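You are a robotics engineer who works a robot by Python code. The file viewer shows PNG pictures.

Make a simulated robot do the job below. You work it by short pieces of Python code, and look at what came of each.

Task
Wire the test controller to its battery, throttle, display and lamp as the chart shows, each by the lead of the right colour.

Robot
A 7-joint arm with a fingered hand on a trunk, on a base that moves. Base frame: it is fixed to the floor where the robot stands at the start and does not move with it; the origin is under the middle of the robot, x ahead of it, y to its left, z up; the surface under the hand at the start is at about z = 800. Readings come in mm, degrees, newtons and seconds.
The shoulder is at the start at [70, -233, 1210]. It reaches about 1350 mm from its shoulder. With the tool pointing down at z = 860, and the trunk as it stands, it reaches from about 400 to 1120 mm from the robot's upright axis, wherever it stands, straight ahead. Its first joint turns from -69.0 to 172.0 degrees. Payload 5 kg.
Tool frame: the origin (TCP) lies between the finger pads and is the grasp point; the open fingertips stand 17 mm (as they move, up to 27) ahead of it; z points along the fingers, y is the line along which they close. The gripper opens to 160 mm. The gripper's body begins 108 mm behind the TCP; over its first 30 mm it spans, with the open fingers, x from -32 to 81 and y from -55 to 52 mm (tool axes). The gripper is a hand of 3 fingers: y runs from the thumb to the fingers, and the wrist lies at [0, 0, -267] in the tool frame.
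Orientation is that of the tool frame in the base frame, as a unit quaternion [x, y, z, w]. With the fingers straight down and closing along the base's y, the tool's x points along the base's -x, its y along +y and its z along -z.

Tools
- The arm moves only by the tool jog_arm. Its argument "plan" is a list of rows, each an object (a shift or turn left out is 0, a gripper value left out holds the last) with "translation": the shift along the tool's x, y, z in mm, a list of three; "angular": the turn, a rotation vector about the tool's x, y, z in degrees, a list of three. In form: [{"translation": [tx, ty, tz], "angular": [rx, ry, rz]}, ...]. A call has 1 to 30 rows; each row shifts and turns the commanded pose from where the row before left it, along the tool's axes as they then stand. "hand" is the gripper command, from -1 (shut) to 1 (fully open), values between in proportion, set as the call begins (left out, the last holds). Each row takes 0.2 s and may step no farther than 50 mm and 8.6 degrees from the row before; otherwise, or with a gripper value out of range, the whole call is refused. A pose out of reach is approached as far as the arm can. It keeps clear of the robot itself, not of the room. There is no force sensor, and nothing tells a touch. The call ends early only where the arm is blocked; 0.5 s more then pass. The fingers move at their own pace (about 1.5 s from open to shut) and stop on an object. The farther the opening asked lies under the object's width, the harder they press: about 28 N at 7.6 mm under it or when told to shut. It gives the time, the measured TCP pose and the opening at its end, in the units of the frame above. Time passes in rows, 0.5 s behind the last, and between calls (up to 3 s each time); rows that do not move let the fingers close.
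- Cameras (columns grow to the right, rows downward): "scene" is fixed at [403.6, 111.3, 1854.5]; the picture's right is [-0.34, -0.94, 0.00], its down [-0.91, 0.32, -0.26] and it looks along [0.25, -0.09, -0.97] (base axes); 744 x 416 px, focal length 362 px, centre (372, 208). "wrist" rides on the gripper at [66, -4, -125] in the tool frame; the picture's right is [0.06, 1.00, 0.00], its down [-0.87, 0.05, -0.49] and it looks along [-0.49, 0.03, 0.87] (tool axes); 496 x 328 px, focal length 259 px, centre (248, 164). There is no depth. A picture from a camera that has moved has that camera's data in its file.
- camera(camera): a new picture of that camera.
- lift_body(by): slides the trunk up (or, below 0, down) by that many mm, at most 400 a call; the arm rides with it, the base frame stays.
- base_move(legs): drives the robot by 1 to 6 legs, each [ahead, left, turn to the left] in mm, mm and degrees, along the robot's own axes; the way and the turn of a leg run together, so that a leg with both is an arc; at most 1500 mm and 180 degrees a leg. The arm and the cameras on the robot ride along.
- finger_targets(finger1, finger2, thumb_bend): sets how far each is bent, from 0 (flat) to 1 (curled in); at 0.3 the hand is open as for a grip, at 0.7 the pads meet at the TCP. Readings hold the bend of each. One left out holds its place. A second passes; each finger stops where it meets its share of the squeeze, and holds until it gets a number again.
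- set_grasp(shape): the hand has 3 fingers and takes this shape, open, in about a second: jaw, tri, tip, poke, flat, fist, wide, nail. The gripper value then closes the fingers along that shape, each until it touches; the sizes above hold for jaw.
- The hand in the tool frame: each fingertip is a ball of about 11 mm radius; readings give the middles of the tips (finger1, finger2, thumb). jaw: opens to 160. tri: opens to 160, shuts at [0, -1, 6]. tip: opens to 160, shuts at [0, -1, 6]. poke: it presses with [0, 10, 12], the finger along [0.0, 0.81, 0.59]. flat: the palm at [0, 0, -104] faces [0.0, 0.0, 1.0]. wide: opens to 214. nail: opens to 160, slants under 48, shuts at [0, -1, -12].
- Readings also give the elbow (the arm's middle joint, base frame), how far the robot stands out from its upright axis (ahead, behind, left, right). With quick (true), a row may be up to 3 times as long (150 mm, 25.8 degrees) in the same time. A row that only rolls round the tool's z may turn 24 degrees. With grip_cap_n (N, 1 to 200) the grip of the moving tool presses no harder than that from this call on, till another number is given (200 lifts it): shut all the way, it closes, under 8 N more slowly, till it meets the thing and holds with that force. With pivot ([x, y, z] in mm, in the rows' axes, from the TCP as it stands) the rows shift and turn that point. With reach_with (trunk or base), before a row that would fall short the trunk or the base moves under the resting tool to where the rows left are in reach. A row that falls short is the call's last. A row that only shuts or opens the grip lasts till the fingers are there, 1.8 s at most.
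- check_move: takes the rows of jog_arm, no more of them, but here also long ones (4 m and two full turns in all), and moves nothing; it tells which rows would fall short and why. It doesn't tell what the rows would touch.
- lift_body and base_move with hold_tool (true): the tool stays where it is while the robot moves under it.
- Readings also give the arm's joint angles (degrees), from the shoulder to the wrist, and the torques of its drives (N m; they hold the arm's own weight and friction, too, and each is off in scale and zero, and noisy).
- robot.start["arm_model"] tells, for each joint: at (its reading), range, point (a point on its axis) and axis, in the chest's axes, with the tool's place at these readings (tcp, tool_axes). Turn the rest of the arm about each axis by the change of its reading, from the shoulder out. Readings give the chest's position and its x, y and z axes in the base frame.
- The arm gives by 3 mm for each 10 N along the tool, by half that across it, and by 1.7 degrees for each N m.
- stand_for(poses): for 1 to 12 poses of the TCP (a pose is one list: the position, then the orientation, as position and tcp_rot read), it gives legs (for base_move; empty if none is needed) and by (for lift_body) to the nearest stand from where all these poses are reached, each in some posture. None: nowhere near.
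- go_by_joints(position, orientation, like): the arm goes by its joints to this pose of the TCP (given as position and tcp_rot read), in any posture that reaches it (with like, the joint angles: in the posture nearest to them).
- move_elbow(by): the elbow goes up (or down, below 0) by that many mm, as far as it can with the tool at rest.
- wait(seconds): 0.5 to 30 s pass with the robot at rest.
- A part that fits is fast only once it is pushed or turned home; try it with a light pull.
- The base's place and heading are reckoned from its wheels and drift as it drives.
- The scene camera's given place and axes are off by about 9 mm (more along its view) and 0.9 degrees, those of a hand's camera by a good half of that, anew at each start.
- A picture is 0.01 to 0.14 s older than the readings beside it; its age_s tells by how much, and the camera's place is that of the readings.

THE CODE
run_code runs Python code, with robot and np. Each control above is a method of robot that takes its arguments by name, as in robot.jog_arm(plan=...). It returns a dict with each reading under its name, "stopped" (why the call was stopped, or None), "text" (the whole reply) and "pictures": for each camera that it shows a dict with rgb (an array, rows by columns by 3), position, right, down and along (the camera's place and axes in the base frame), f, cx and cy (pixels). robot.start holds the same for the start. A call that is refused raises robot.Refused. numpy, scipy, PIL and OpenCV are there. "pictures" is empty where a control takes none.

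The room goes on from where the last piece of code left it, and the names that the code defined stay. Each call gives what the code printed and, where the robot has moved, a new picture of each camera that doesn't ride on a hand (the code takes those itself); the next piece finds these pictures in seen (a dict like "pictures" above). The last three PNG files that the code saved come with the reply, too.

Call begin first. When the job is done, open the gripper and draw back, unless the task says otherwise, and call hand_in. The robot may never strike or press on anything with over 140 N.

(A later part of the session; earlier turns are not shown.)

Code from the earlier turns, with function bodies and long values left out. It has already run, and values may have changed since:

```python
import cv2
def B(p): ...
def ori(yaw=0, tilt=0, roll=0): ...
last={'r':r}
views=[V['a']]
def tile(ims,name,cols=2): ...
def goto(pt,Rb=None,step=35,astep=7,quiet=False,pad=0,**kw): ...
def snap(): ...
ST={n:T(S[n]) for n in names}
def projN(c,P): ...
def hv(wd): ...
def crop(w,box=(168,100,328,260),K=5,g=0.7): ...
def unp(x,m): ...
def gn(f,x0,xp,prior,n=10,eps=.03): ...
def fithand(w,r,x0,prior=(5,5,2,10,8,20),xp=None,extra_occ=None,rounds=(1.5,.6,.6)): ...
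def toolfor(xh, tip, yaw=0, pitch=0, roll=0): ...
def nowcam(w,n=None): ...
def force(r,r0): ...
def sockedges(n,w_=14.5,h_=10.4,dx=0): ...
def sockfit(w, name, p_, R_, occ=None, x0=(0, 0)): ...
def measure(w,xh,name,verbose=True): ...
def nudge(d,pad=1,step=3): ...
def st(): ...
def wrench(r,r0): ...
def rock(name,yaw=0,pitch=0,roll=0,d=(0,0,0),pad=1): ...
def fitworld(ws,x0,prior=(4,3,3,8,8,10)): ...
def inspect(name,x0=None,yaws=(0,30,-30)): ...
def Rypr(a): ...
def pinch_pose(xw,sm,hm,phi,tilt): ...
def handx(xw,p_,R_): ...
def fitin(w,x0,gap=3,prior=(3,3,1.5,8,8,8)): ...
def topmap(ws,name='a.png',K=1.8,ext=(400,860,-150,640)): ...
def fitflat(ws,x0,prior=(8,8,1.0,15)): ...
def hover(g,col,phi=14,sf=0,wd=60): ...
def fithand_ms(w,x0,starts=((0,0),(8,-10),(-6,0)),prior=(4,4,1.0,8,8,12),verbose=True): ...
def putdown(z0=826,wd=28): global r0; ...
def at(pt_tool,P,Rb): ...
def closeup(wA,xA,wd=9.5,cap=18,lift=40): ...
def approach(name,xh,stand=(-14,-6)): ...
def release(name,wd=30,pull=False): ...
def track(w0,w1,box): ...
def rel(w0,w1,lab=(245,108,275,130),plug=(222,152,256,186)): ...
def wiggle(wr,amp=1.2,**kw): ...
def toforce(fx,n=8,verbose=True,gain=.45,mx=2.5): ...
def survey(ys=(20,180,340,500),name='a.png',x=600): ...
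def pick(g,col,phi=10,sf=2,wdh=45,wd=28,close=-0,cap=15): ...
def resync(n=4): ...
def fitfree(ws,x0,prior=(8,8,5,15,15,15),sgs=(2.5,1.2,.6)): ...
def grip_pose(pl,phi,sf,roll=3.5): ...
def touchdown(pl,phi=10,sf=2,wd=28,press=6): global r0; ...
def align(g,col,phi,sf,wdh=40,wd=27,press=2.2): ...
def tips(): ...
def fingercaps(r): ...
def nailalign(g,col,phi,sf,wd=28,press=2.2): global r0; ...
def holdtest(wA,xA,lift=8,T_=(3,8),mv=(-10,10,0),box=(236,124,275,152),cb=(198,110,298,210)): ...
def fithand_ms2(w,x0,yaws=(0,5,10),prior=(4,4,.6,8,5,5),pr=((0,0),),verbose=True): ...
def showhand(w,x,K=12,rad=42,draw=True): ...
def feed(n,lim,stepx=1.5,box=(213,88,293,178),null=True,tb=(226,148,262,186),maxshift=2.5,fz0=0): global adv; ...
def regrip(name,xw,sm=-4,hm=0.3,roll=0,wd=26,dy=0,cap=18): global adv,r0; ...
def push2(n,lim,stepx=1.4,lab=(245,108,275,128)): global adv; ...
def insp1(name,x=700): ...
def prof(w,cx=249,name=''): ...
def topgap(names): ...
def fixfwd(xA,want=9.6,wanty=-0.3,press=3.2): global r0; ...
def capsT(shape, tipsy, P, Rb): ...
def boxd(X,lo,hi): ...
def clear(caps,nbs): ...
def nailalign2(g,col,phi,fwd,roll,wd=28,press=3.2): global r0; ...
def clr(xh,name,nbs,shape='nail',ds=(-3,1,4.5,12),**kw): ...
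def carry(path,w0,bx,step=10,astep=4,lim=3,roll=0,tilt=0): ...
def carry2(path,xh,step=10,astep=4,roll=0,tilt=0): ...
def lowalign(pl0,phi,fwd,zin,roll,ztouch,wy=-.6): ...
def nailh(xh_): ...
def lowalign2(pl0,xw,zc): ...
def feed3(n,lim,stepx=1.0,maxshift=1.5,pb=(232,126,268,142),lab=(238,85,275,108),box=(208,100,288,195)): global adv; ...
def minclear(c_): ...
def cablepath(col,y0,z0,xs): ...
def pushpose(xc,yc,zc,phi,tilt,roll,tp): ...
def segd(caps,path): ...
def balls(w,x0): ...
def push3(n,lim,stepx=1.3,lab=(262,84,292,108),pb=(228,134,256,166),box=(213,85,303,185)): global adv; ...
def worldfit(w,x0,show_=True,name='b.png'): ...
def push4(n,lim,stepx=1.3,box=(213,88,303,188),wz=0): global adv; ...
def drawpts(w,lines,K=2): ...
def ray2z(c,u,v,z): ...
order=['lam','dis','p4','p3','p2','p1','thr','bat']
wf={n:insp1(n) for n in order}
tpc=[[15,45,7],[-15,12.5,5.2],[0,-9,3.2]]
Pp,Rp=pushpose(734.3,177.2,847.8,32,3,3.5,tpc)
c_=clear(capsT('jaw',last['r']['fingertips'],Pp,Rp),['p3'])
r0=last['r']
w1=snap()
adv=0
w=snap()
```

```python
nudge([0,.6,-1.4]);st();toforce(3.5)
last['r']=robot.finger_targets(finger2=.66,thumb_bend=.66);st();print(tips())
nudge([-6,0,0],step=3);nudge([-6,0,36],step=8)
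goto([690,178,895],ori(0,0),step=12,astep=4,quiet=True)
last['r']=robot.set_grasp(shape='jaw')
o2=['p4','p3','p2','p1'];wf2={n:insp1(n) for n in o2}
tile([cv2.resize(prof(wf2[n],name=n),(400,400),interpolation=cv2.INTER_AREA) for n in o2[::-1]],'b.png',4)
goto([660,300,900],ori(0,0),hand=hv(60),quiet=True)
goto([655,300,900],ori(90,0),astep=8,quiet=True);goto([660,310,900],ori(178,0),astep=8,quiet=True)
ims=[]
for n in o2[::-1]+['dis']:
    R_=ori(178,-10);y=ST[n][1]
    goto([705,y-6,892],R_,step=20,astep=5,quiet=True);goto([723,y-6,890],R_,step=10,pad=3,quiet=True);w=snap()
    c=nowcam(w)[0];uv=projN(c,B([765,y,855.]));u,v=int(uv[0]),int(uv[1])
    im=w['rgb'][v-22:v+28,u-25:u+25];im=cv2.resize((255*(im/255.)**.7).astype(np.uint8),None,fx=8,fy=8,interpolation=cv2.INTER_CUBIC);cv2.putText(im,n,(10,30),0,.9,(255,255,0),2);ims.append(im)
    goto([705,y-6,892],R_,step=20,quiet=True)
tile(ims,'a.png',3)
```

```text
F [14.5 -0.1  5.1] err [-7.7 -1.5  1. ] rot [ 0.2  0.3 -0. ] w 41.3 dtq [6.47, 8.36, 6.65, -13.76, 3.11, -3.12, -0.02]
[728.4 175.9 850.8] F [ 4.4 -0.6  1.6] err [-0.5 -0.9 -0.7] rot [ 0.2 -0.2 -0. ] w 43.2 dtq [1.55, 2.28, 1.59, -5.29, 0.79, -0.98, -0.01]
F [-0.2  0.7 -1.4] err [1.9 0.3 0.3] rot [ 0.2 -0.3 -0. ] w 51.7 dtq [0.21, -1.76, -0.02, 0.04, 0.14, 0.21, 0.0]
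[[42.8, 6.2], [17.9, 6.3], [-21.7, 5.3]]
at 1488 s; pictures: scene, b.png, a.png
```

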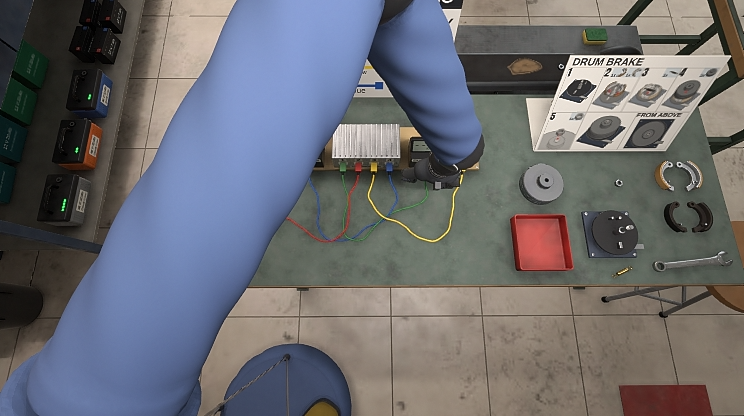

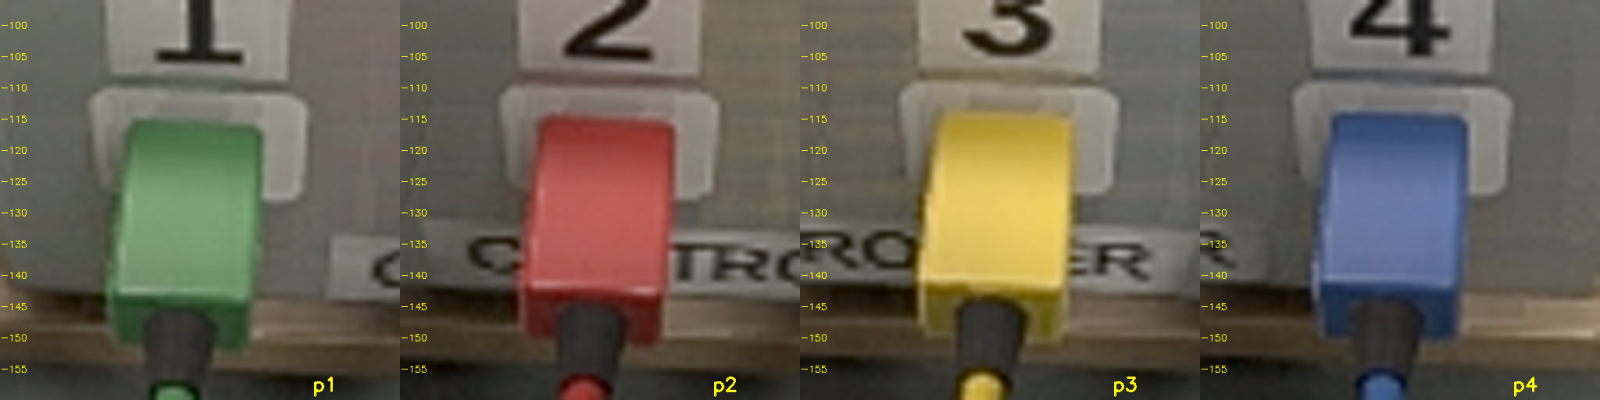

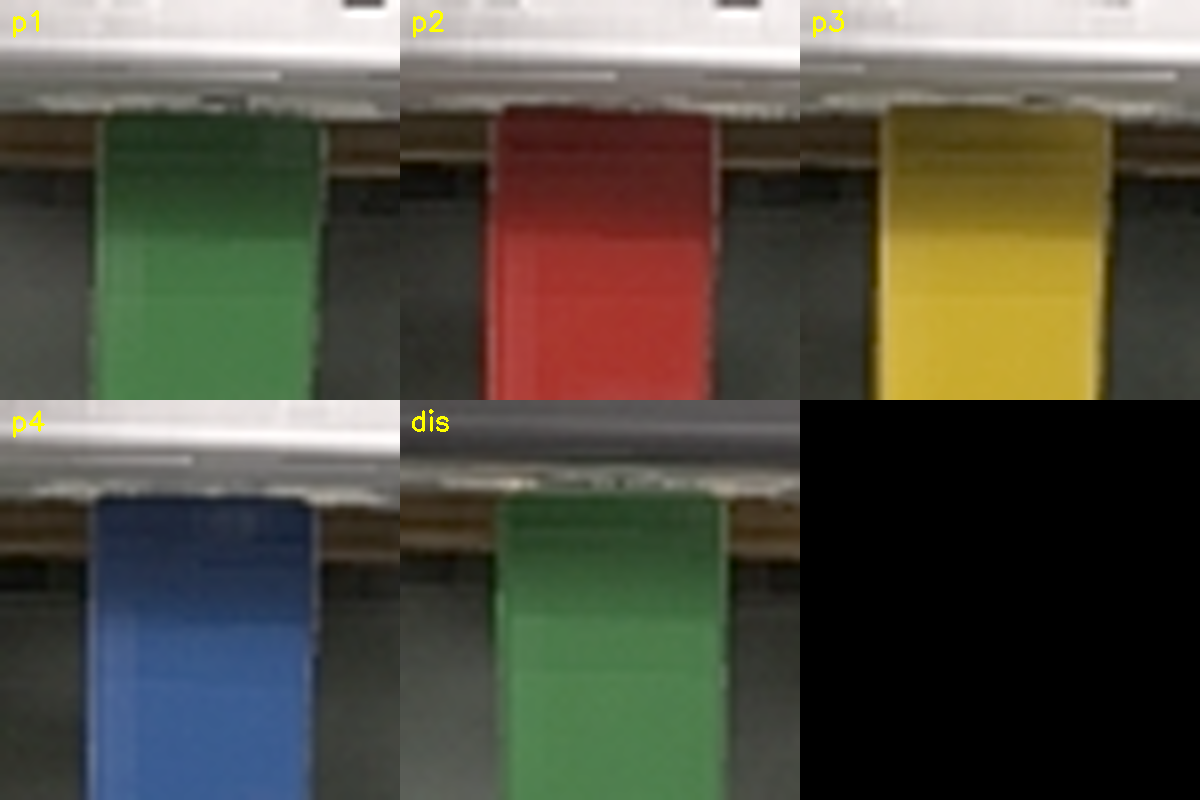

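```python
goto([660,80,900],ori(178,0),step=25,quiet=True);goto([660,78,900],ori(100,0),astep=8,quiet=True)
def repress(name,yc,zc):
    global r0,adv
    goto([685,yc,895],ori(30,0),step=20,astep=8,hand=hv(20),pad=3,grip_cap_n=20,quiet=True)
    last['r']=robot.finger_targets(finger1=.53,finger2=.66,thumb_bend=.66)
    Pp,Rp=pushpose(734.0,yc,zc,32,3,3.5,[[15,45,7],[-15,12.5,5.2],[0,-9,3.2]])
    goto(Pp+[-10,0,34],Rp,step=10,astep=4,pad=1,quiet=True);goto(Pp+[-5,0,24],Rp,step=6,pad=2,quiet=True);resync(3);r0=last['r']
    goto(Pp+[-5,0,0],Rp,step=4,pad=1,quiet=True);st();goto(Pp,Rp,step=2,pad=2,quiet=True);st();r0=last['r'];w1=snap()
    worldfit(w1,[757.3,ST[name][1],ST[name][2],0,0,0],name='c.png');return w1
w1=repress('dis',77.3,850.6)
```

```text
resync [ 0.2 -0.5 -1.4] [ 0.1 -0.4  0.1]
F [0.1 0.1 1. ] err [-1.6 -0.2  0.3] rot [0.2 0.2 0.1] w 50.9 dtq [0.86, 1.34, -0.39, 0.43, 0.11, -0.06, -0.04]
F [0.1 0.1 0.2] err [-0.7 -0.8  0.6] rot [ 0.2  0.2 -0. ] w 50.9 dtq [0.62, 1.2, -0.05, 0.93, 0.06, -0.08, -0.03]
plug world [758.   77.  850.3] ypr [ 0.5  3.1 -1.5] balls [[-26.9, 18.7, 1.4], [-19.7, -22.3, 0.5]] [[730.9, 95.6, 849.7], [738.4, 54.6, 850.3]]
at 1502 s; pictures: scene, c.png
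```

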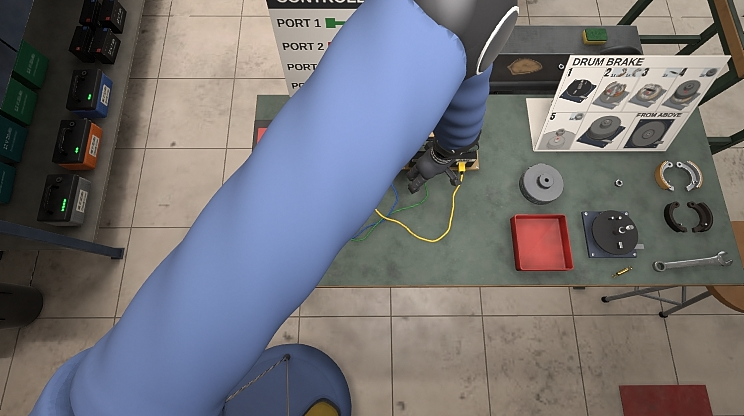

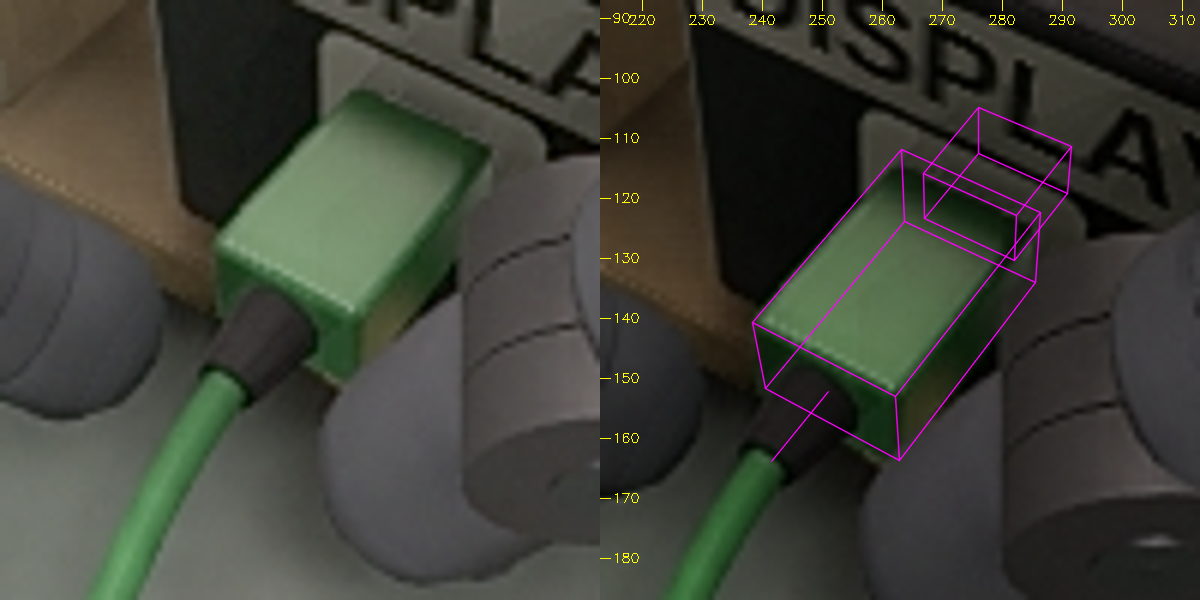

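```python
def pullpress(name):
    global adv
    last['r']=robot.finger_targets(finger2=.715,thumb_bend=.705);st();print(tips());wa=snap()
    toforce(-3,n=5,mx=2);wb=snap();toforce(4,n=6,mx=2);adv=0
    push4(8,13);wc=views[-1][0]
    F=force(last['r'],r0);nudge([0,np.clip(-.3*F[1],-.6,.6),-1.0]);st();wd_=snap();toforce(3.5)
    last['r']=robot.finger_targets(finger2=.66,thumb_bend=.66);we=snap()
    nudge([-6,0,0],step=3);nudge([-6,0,36],step=8)
    goto([690,ST[name][1],895],ori(0,0),step=12,astep=4,quiet=True)
    last['r']=robot.set_grasp(shape='jaw');w=insp1(name)
    tile([crop(w_,(213,88,303,188),4) for w_ in (wa,wb,wc,wd_,we)],'a.png',3)
    tile([prof(wf[name],name='before'),prof(w,name='after')],'b.png',2)
pullpress('dis')
```

```text
F [ 2.1 -1.6  3.2] err [-1.7  0.1 -0.2] rot [0.1 0.4 0.2] w 43.4 dtq [-0.29, 2.49, 0.09, -4.19, 0.1, -0.65, 0.08]
[[43.4, 5.9], [8.3, 6.2], [-11.7, 5.8]]
[725.5  72.1 854.2] F [-2.  -0.8  1.3] err [ 0.2  0.8 -0.6] rot [0.2 0.3 0.1] w 43.2 dtq [-1.34, 0.35, -1.56, 0.64, -0.61, 0.3, 0.07]
[728.4  72.4 854.2] F [ 4.  -1.   2.7] err [-2.8  0.5 -1.8] rot [0.1 0.4 0.1] w 43.3 dtq [1.05, 3.14, 1.58, -4.77, 0.64, -0.98, 0.06]
1.3 F [ 4.  -1.3  4.5] j7 0.03 mid [734.1  75.3 849.9] rel [-0.25, 0.0] [[8.5, 4.4], [-11.8, 3.8]]
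2.6 F [ 5.5 -1.2  3.3] j7 0.08 mid [734.4  75.8 851.6] rel [0.25, 0.62] [[8.5, 4.4], [-11.0, 1.5]]
3.9 F [ 6.7 -1.7  4.8] j7 0.0 mid [734.9  75.  851.4] rel [0.12, 0.75] [[10.0, 4.6], [-11.0, 1.5]]
5.2 F [ 7.9 -1.4  5.4] j7 0.06 mid [734.8  77.5 851.4] rel [0.62, 1.12] [[11.4, 5.4], [-10.2, 2.4]]
6.5 F [8.2 0.7 0.3] j7 0.09 mid [735.9  77.1 849.4] rel [0.62, 0.12] [[11.5, 6.8], [-8.2, 5.4]]
7.8 F [11.9 -2.8  6.7] j7 0.12 mid [737.1  75.3 846.9] rel [0.62, 0.0] [[9.8, 5.8], [-14.8, 7.6]]
9.1 F [11.1  1.1  4.4] j7 0.1 mid [737.   77.3 851.4] rel [0.88, 1.0] [[13.0, 6.7], [-7.4, 2.5]]
10.4 F [12.6  1.3  6. ] j7 0.1 mid [737.4  77.6 851.5] rel [1.0, 1.0] [[13.0, 6.7], [-6.9, 2.9]]
F [14.2  1.   2.2] err [-7.  -2.7  2.2] rot [0.1 0.5 0.2] w 38.6 dtq [7.36, 5.1, 7.8, -11.84, 3.28, -2.78, 0.08]
[732.4  72.5 853.2] F [ 4.  -0.3  1.2] err [-1.6 -1.8  2.1] rot [0.1 0.2 0.2] w 39.1 dtq [1.16, 0.88, 1.67, -4.58, 0.81, -0.82, 0.05]
at 1521 s; pictures: scene, a.png, b.png
```

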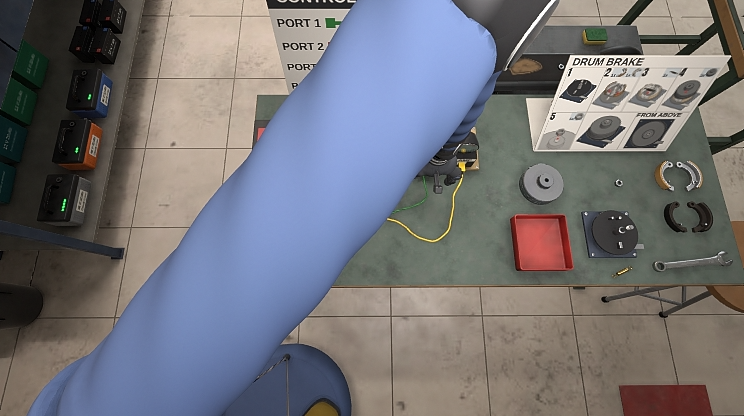

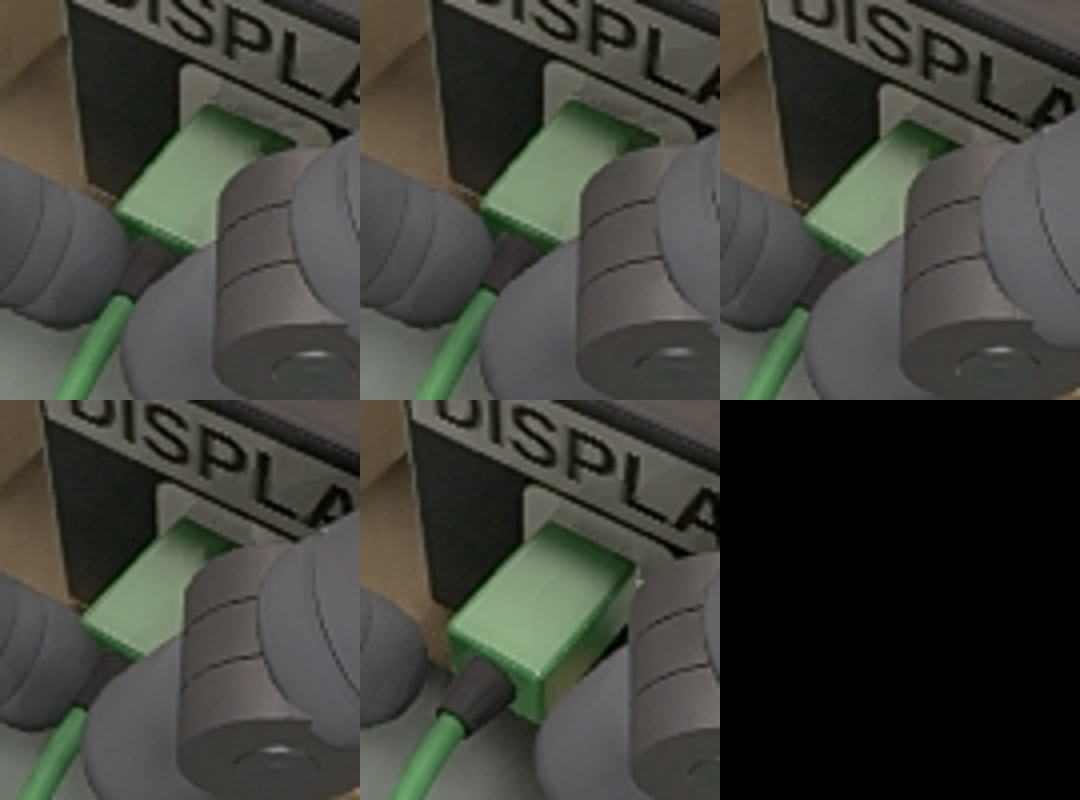

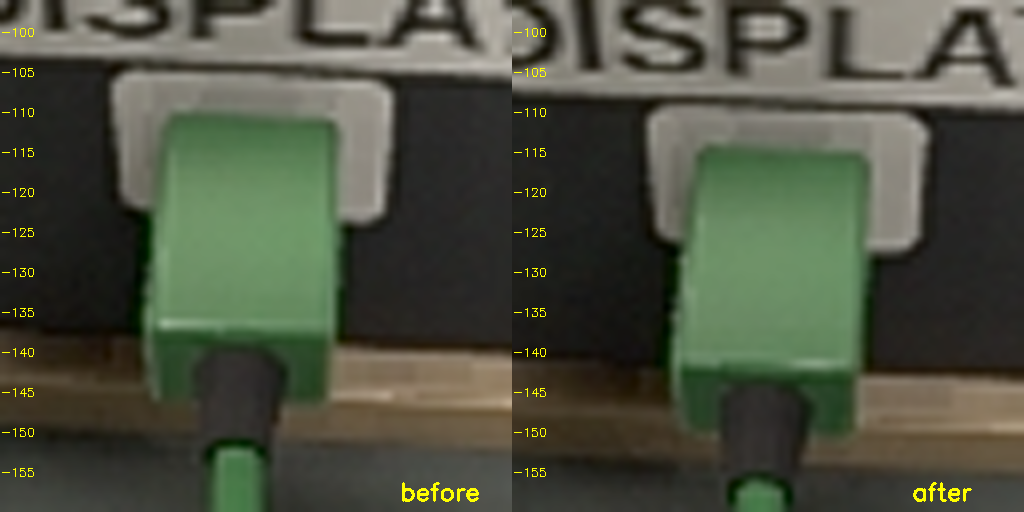

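```python
goto([680,200,897],ori(10,0),hand=hv(60),quiet=True)
w1=repress('p1',318.2,848.4)
F=force(last['r'],r0)
```

```text
resync [-0.3  1.2  2.4] [-0.2  0.1 -0.2]
F [ 1.1 -1.4  1.5] err [ 0.4 -0.8 -0.8] rot [ 0.2 -0.2 -0.2] w 50.8 dtq [-0.44, 2.33, -0.22, -1.03, -0.15, -0.51, 0.05]
F [ 0.1 -1.9  0.2] err [1.2 0.1 0.4] rot [ 0.1 -0.4 -0. ] w 51.1 dtq [-1.47, 1.37, -1.17, -1.28, -0.52, -0.27, -0.01]
plug world [759.2 318.5 847.6] ypr [-0.8  2.4 -0.7] balls [[-27.1, 18.1, 1.8], [-18.9, -22.2, -0.7]] [[732.3, 337.0, 848.1], [740.1, 296.6, 846.4]]
at 1534 s; pictures: scene, c.png
```

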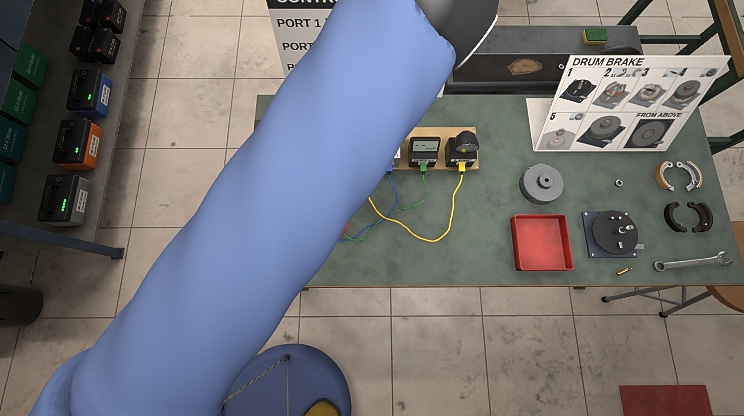

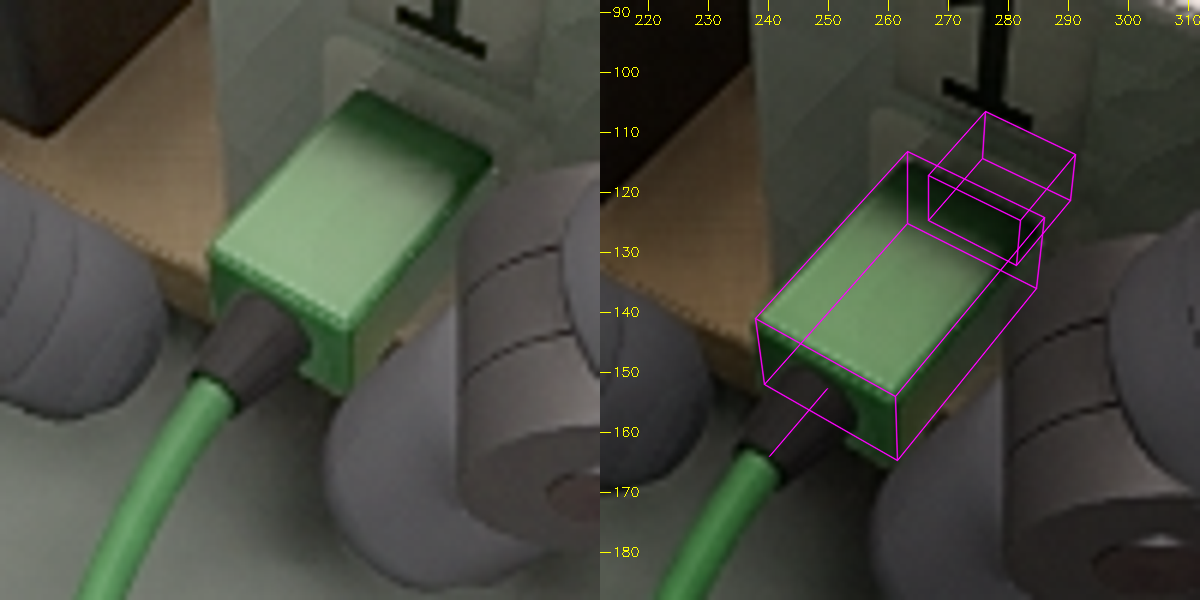

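```python
nudge([-.8,2.0,0],pad=2);st();r0=last['r']
pullpress('p1')
```

```text
F [-0.3  2.5  1.2] err [ 1.2 -0.7 -2.5] rot [ 0.2 -0.2 -0.2] w 49.2 dtq [1.88, -0.61, 1.63, 1.93, 0.78, 0.35, 0.05]
F [ 5.5 -3.4  5.6] err [-1.5 -0.6 -1. ] rot [ 0.3 -0.2 -0. ] w 45.6 dtq [1.09, 7.29, 0.97, -7.69, 0.28, -1.65, 0.0]
[[44.4, 7.5], [6.8, 3.6], [-14.4, 3.2]]
[719.7 315.3 852. ] F [-0.4 -0.5  1.5] err [ 0.6  0.5 -2.9] rot [ 0.4 -0.1 -0. ] w 43.5 dtq [-0.54, 1.29, -0.25, 0.85, -0.16, -0.06, 0.08]
[727.6 315.9 852. ] F [ 3.1 -0.9  3. ] err [-1.4 -0.1 -2.1] rot [ 0.4  0.  -0. ] w 44.0 dtq [1.33, 3.61, 1.1, -3.42, 0.47, -0.83, -0.04]
1.3 F [ 4.1 -0.3  4.4] j7 -0.01 mid [733.5 317.7 845.9] rel [-0.38, -0.12] [[9.6, 5.3], [-10.4, 4.8]]
2.6 F [ 7.8 -2.   5.5] j7 -0.03 mid [735.6 317.  845.8] rel [-1.62, -1.5] [[7.3, 4.1], [-12.8, 4.5]]
3.9 F [ 8.6 -1.3  5.8] j7 0.01 mid [735.4 317.2 844.9] rel [-1.5, -1.38] [[7.9, 5.3], [-12.8, 4.5]]
5.2 F [8.8 2.5 3.5] j7 -0.01 mid [735.7 318.6 844.3] rel [-1.25, -1.5] [[11.3, 5.5], [-10.0, 5.6]]
6.5 F [12.   0.   5.4] j7 -0.06 mid [736.9 317.4 844.4] rel [-1.12, -1.5] [[8.9, 5.7], [-11.7, 4.6]]
7.8 F [15.6 -2.5  9.7] j7 -0.11 mid [735.5 316.2 844.6] rel [-1.75, -1.75] [[8.0, 6.7], [-13.3, 4.6]]
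F [15.  -1.5  3.2] err [-8.5 -2.5 -2.1] rot [ 0.4  0.4 -0. ] w 44.0 dtq [5.18, 9.26, 5.65, -14.65, 2.62, -3.47, -0.06]
[729.8 317.1 851. ] F [3.7 1.1 4.2] err [-3.2 -2.2 -1.7] rot [ 0.3  0.1 -0.1] w 42.9 dtq [2.98, 3.09, 3.53, -2.52, 1.2, -0.76, -0.02]
at 1559 s; pictures: scene, a.png, b.png
```

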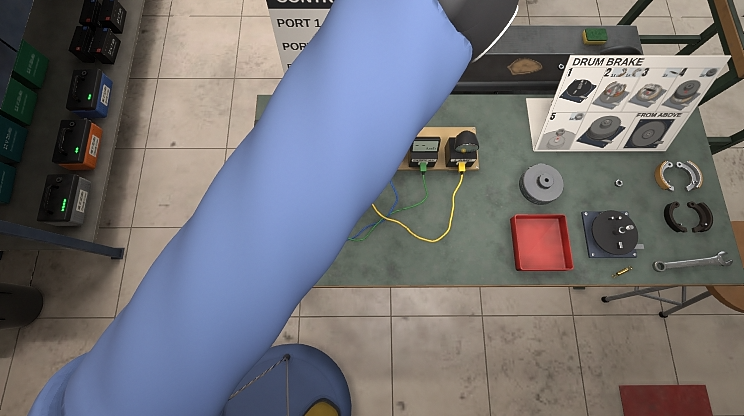

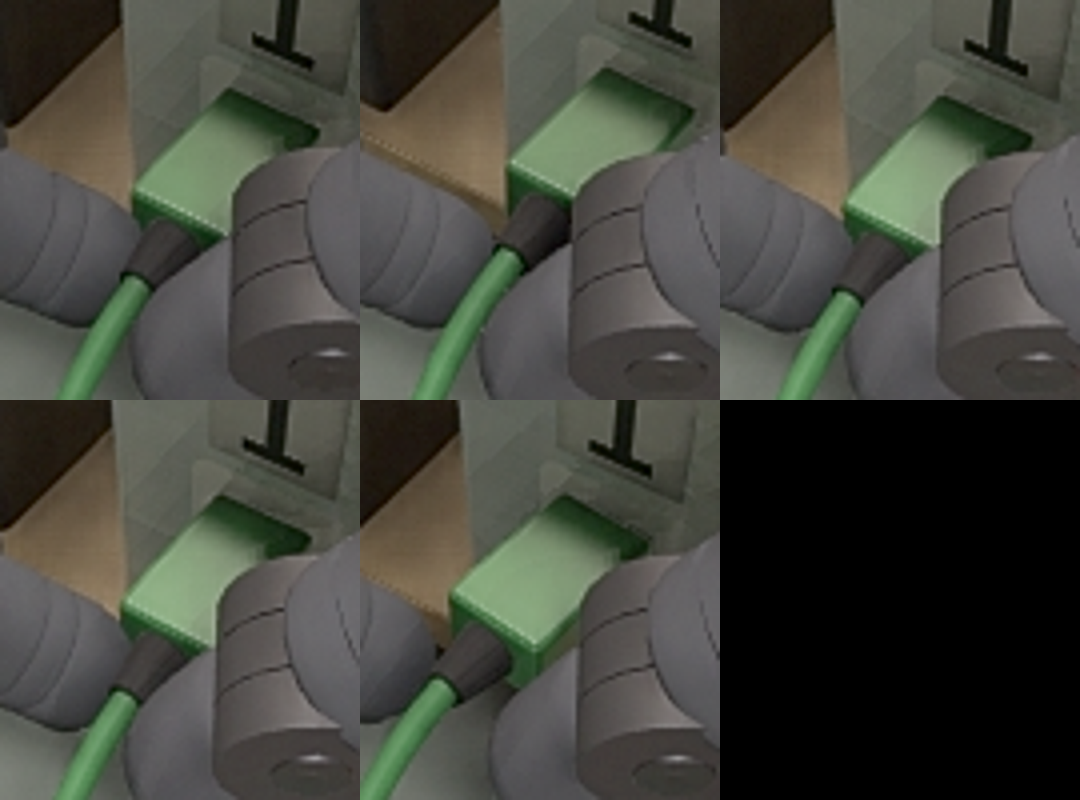

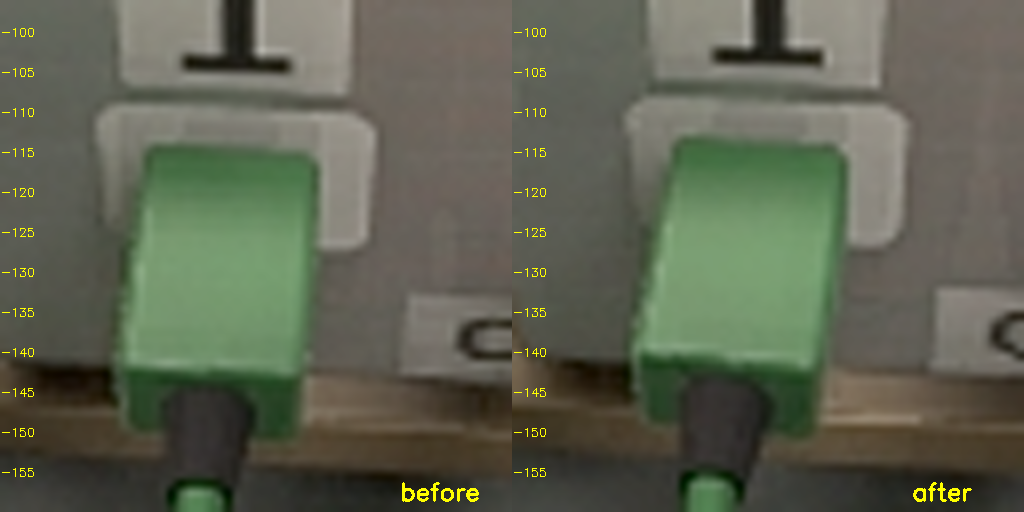

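```python
wp2=insp1('p2');tile([prof(wf['p2'],name='before'),prof(wp2,name='after')],'b.png',2)
goto([660,380,900],ori(0,0),hand=hv(60),quiet=True)
goto([655,450,900],ori(90,0),astep=8,quiet=True);goto([660,480,900],ori(178,0),astep=8,quiet=True)
def topall(names):
    ims=[]
    for n in names:
        R_=ori(178,-10);y=ST[n][1]
        goto([703,y-6,892],R_,step=20,astep=5,quiet=True);goto([723,y-6,890],R_,step=10,pad=3,quiet=True);w=snap()
        c=nowcam(w)[0];uv=projN(c,B([765,y,855.]));u,v=int(uv[0]),int(uv[1])
        im=w['rgb'][v-22:v+28,u-25:u+25];im=cv2.resize((255*(im/255.)**.7).astype(np.uint8),None,fx=8,fy=8,interpolation=cv2.INTER_CUBIC);cv2.putText(im,n,(10,30),0,.9,(255,255,0),2);ims.append(im)
        goto([703,y-6,892],R_,step=20,quiet=True)
    tile(ims,'a.png',4)
topall(order[::-1])
```

```text
at 1595 s; pictures: scene, b.png, a.png
```

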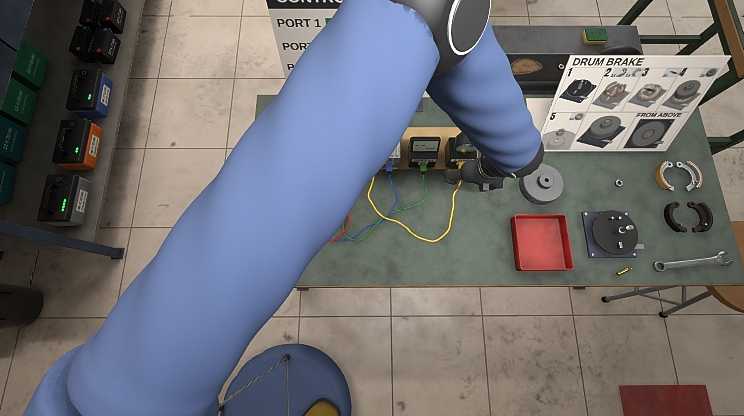

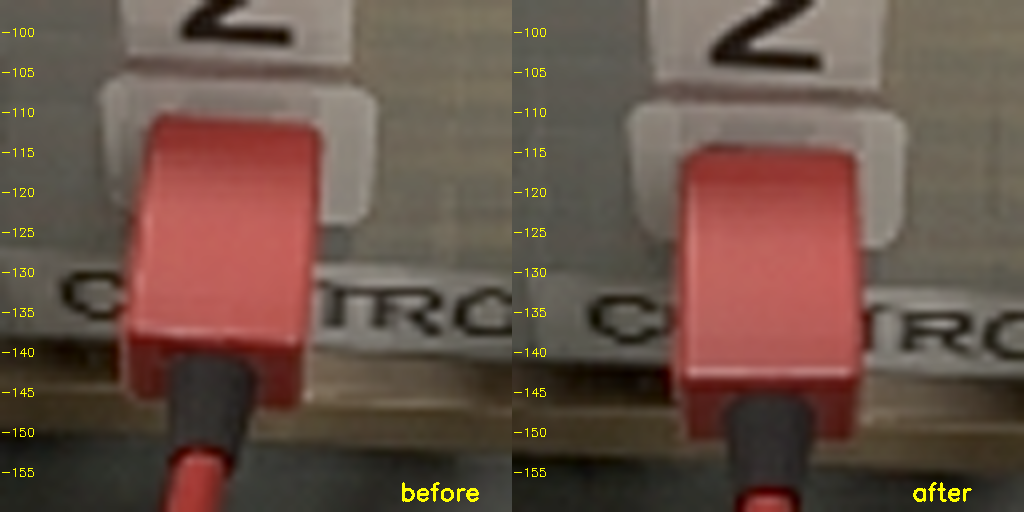

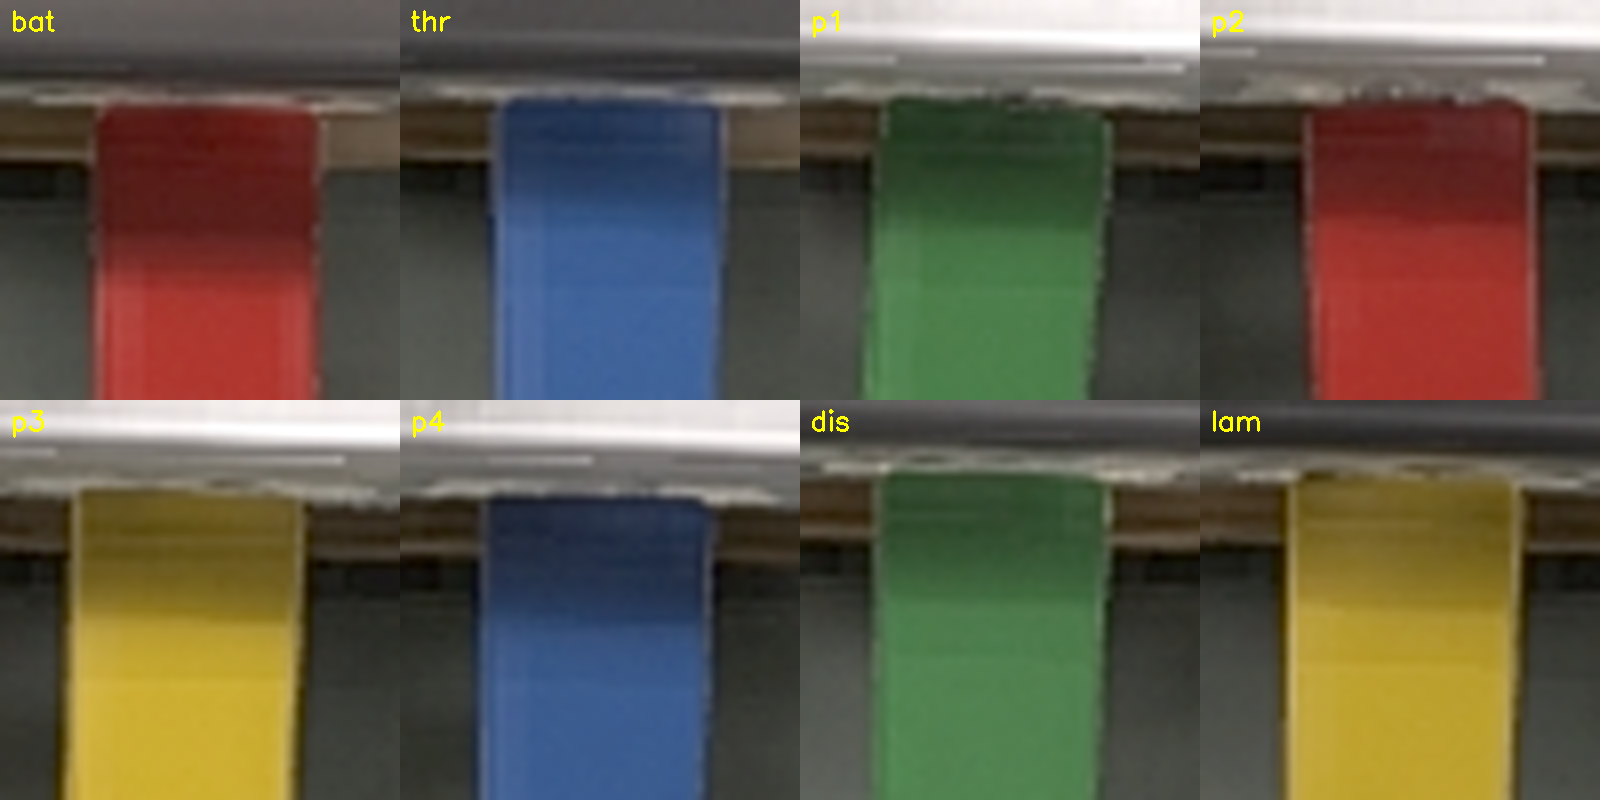

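```python
goto([655,60,900],ori(178,0),step=25,quiet=True);goto([655,180,900],ori(90,0),astep=8,quiet=True);goto([660,270,900],ori(0,0),astep=8,quiet=True)
xw=inspect('p2',[757,270,848.5,3,3,0])
goto([670,270,900],ori(30,0),step=12,astep=6,hand=hv(20),pad=3,grip_cap_n=20,quiet=True);snap()
vs=[v[0] for v in views[-4:]];cs=[nowcam(v)[0] for v in vs]
cr=cablepath('r',268.5,847.5,np.arange(730,650,-6));cg=cablepath('g',319,848,np.arange(730,650,-6));cy=cablepath('y',225.5,848.5,np.arange(730,670,-6))
print(cr.tolist());print(cg.tolist());print(cy.tolist())
last['r']=robot.finger_targets(finger1=.33,finger2=.67,thumb_bend=.675);tp=last['r']['fingertips'];print(tp)
for xc,tp_ in ((724,tp),(728,[tp[0],[-15,14,6],[0,-14,5]]),(734,[tp[0],[-15,14,6],[0,-14,5]]),(737,[tp[0],[-15,11,6],[0,-13,5]])):
    P_,Rb_=pushpose(xc,269.8,848,32,3,3.5,[[15,45,7],[-15,12.5,5.2],[0,-9,3.2]]);caps=capsT('jaw',tp_,P_,Rb_);c_=clear(caps,['p1','p3'])
    print(xc,c_['p1']['body'],c_['p1']['boot'],c_['p3']['body'],c_['p3']['boot'],'red',segd(caps,cr),'green',segd(caps,cg),'yel',segd(caps,cy))
```

```text
p2 [758.1 269.4 848.5   3.    1.7  -0.6] gap -0.7
[[730.0, 268.5, 848.0], [724.0, 269.0, 847.0], [718.0, 270.0, 846.0], [712.0, 272.0, 844.0], [706.0, 274.5, 843.0], [700.0, 277.5, 840.5], [694.0, 281.0, 839.5], [688.0, 284.5, 838.5], [682.0, 289.0, 836.5], [676.0, 292.5, 835.0], [670.0, 294.0, 834.5], [664.0, 294.5, 833.0], [658.0, 294.0, 832.0], [652.0, 293.5, 830.5]]
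[[730.0, 319.5, 850.0], [724.0, 319.0, 849.5], [718.0, 318.5, 848.5], [712.0, 317.5, 846.5], [706.0, 316.0, 845.0], [700.0, 314.5, 843.0], [694.0, 312.5, 840.5], [688.0, 310.5, 838.5], [682.0, 308.0, 838.0], [676.0, 306.0, 836.0], [670.0, 304.5, 834.5], [664.0, 304.5, 833.0], [658.0, 304.5, 831.5], [652.0, 305.0, 830.5]]
[[730.0, 226.0, 849.5], [724.0, 226.5, 848.5], [718.0, 227.5, 847.0], [712.0, 229.0, 845.0], [706.0, 231.0, 844.0], [700.0, 233.0, 843.0], [694.0, 235.5, 841.0], [688.0, 238.0, 839.0], [682.0, 240.0, 837.0], [676.0, 241.0, 836.0]]
[[15.2, 67.3, 9.9], [-14.9, 16.7, 5.6], [0.0, -18.0, 5.0]]
724 (18.2, 'f2') (15.0, 'f2') (3.8, 'th') (5.6, 'th') red [9.4, 31.5, 3.7, 20.5, 4.9] green [0.4, 24.3, 8.8, 7.8, 55.4] yel [60.2, 79.6, 44.6, 58.2, 4.9]
728 (15.1, 'f2') (13.2, 'f2') (4.6, 'th') (8.3, 'th') red [9.8, 31.1, 2.1, 19.8, 1.5] green [-1.2, 23.0, 9.9, 8.9, 52.2] yel [60.0, 78.9, 44.1, 57.6, 8.2]
734 (10.4, 'f2') (9.6, 'f2') (1.8, 'th') (8.0, 'th') red [10.9, 30.7, 2.9, 20.5, 2.5] green [-3.5, 20.5, 9.7, 8.7, 52.7] yel [60.1, 78.3, 45.0, 59.2, 9.5]
737 (8.6, 'f2') (9.3, 'f2') (2.0, 'th') (8.8, 'th') red [11.6, 30.7, 2.4, 18.4, 2.8] green [-4.3, 19.5, 11.8, 10.8, 52.2] yel [60.3, 78.1, 43.0, 58.1, 11.2]
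at 1614 s; pictures: scene, a.png
```

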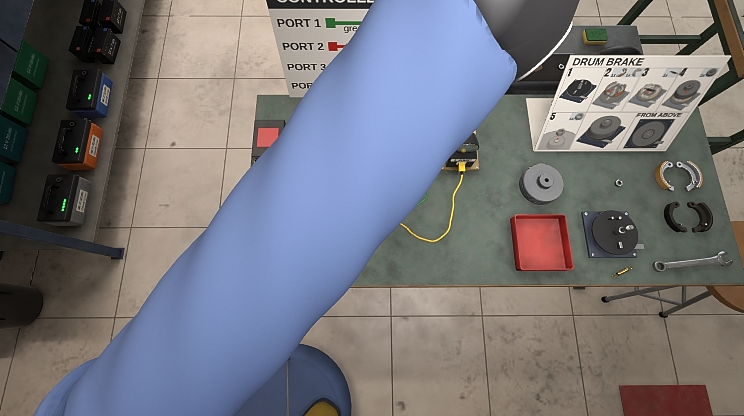

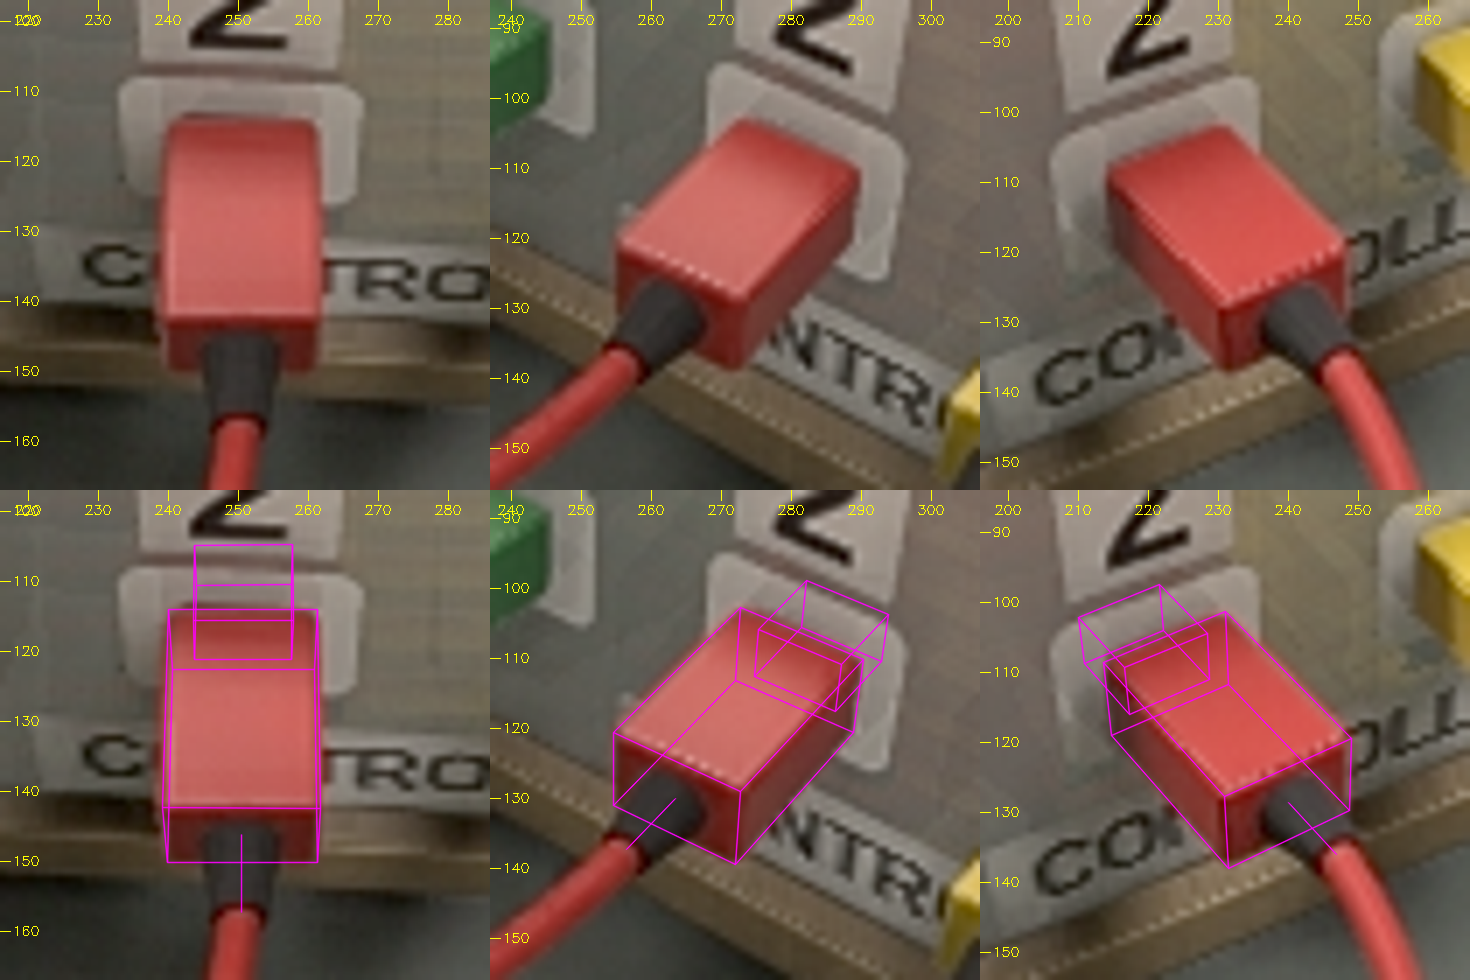

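```python
last['r']=robot.finger_targets(finger1=.3,finger2=.675,thumb_bend=.68);last['r']=robot.wait(seconds=1);tp=last['r']['fingertips'];print(tp)
ref=[[15,45,7],[-15,13.5,5.6],[0,-12,4.2]]
for xc,tp_ in ((723,tp),(728,[tp[0],[-15,13.5,6],[0,-13,5]]),(734,[tp[0],[-15,13.5,6],[0,-13,5]]),(737,[tp[0],[-15,12,6],[0,-12,5]])):
    P_,Rb_=pushpose(xc,269.8,849,28,0,0,ref);caps=capsT('jaw',tp_,P_,Rb_);c_=clear(caps,['p1','p3'])
    fx=min(771.2-(X[0]+rad) for a,b,rad in caps[:5]+caps[6:] for X in a+np.linspace(0,1,12)[:,None]*(b-a) if X[2]<897)
    print(xc,c_['p1']['body'],c_['p3']['body'],c_['p3']['boot'],'red',segd(caps,cr),'green',segd(caps,cg),'face',round(fx,1))
Pp,Rp=pushpose(723,269.6,848.8,28,0,0,ref)
goto(Pp+[-4,0,34],Rp,step=10,astep=4,pad=1,quiet=True);goto(Pp+[0,0,24],Rp,step=6,pad=2,quiet=True);resync(3);r0=last['r']
for i in range(4):
    nudge([0,0,-6],step=3);F=force(last['r'],r0);print(F)
    if abs(F[1])>1.2 or F[2]<-4: break
w1=snap();worldfit(w1,[757.3,269.6,848.6,3,2,0],name='c.png')
```

```text
[[15.0, 90.4, 6.7], [-14.9, 16.7, 5.6], [-0.4, -15.6, 5.0]]
723 (17.3, 'f2') (9.6, 'th') (10.8, 'th') red [33.0, 55.3, 4.5, 23.0, 2.6] green [23.7, 46.3, 7.1, 6.2, 52.1] face 20.4
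728 (13.0, 'f2') (8.5, 'th') (11.7, 'th') red [33.0, 54.6, 2.5, 22.1, -0.1] green [22.3, 45.6, 8.6, 7.6, 50.4] face 16.6
734 (8.1, 'f2') (5.6, 'th') (11.2, 'th') red [33.0, 54.3, 3.3, 22.7, 0.3] green [19.9, 43.2, 8.4, 7.4, 50.9] face 10.6
737 (6.0, 'f2') (5.6, 'th') (12.0, 'th') red [33.2, 54.2, 3.5, 21.5, 0.3] green [18.8, 42.1, 9.5, 8.5, 50.2] face 8.1
resync [-0.8 -1.5 -1. ] [ 0.2 -0.  -0.1]
[0.2 0.  0.7]
[ 0.1 -0.1  0.7]
[-0.2  0.2  1.5]
[ 0.  -0.2  1.2]
plug world [756.4 271.4 845.2] ypr [ 6.6 -7.9  1.4] balls [[-33.6, 19.6, -1.6], [-35.4, -15.7, -0.6]] [[720.9, 287.1, 848.7], [723.3, 251.8, 849.1]]
at 1625 s; pictures: scene, c.png
```

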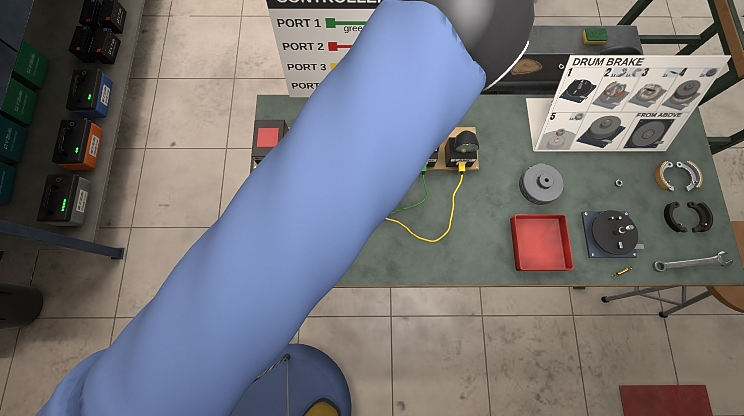

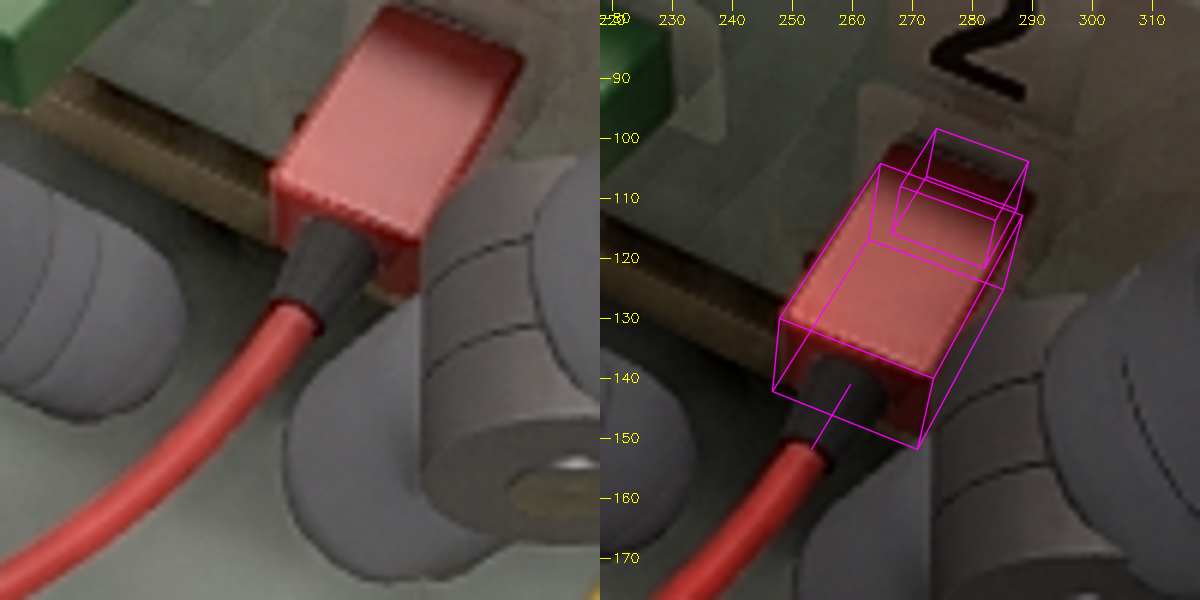

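```python
nudge([5,0,0],step=2.5);last['r']=robot.finger_targets(finger2=.685,thumb_bend=.685);st()
nudge([5,.2,0],step=2.5);st()
last['r']=robot.finger_targets(finger2=.71,thumb_bend=.70);st();print(tips());adv=0
nudge([0,.8,0]);push4(8,10.5)
```

```text
F [0.1 0.1 0.3] err [-1.9  0.6 -0.2] rot [-0.   0.1  0. ] w 93.0 dtq [-0.11, 0.94, -0.29, -0.3, 0.12, 0.02, -0.04]
F [ 0.2 -0.1  1.4] err [-0.8  1.2  0.4] rot [ 0. -0.  0.] w 93.0 dtq [0.39, 1.37, -0.12, -0.43, 0.05, -0.06, 0.07]
F [ 1.1 -0.7  1.6] err [-1.2  1.3  0.4] rot [-0.   0.1  0. ] w 88.2 dtq [-0.03, 2.21, 0.05, -1.7, 0.1, -0.31, 0.06]
[[90.4, 6.7], [9.3, 5.1], [-12.0, 6.2]]
1.3 F [ 2.  -0.7  2.5] j7 -0.07 mid [731.4 268.  848. ] rel [0.0, 0.12] [[9.3, 5.1], [-12.0, 6.2]]
2.6 F [ 4.8 -0.9  2.2] j7 -0.02 mid [732.4 268.9 847.4] rel [0.12, 0.0] [[9.3, 5.1], [-10.9, 4.8]]
3.9 F [ 5.  -1.2  3.6] j7 0.05 mid [734.  269.  849.2] rel [1.88, 1.12] [[10.9, 5.1], [-13.9, 3.8]]
5.2 F [ 6.4 -1.1  3.5] j7 0.08 mid [735.  270.4 846.9] rel [1.75, 2.0] [[9.8, 6.1], [-10.7, 7.1]]
6.5 F [ 8.4 -2.7  4.6] j7 0.08 mid [735.2 269.4 848.3] rel [1.75, 2.62] [[9.3, 5.3], [-12.1, 4.9]]
7.8 F [10.3 -2.4  4.4] j7 0.1 mid [735.2 268.9 848.4] rel [1.88, 2.75] [[9.3, 5.3], [-12.1, 4.9]]
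9.1 F [11.5 -2.7  6.4] j7 0.11 mid [735.6 269.6 848.4] rel [1.88, 3.0] [[9.3, 5.3], [-12.1, 4.9]]
at 1634 s; pictures: scene, a.png
```

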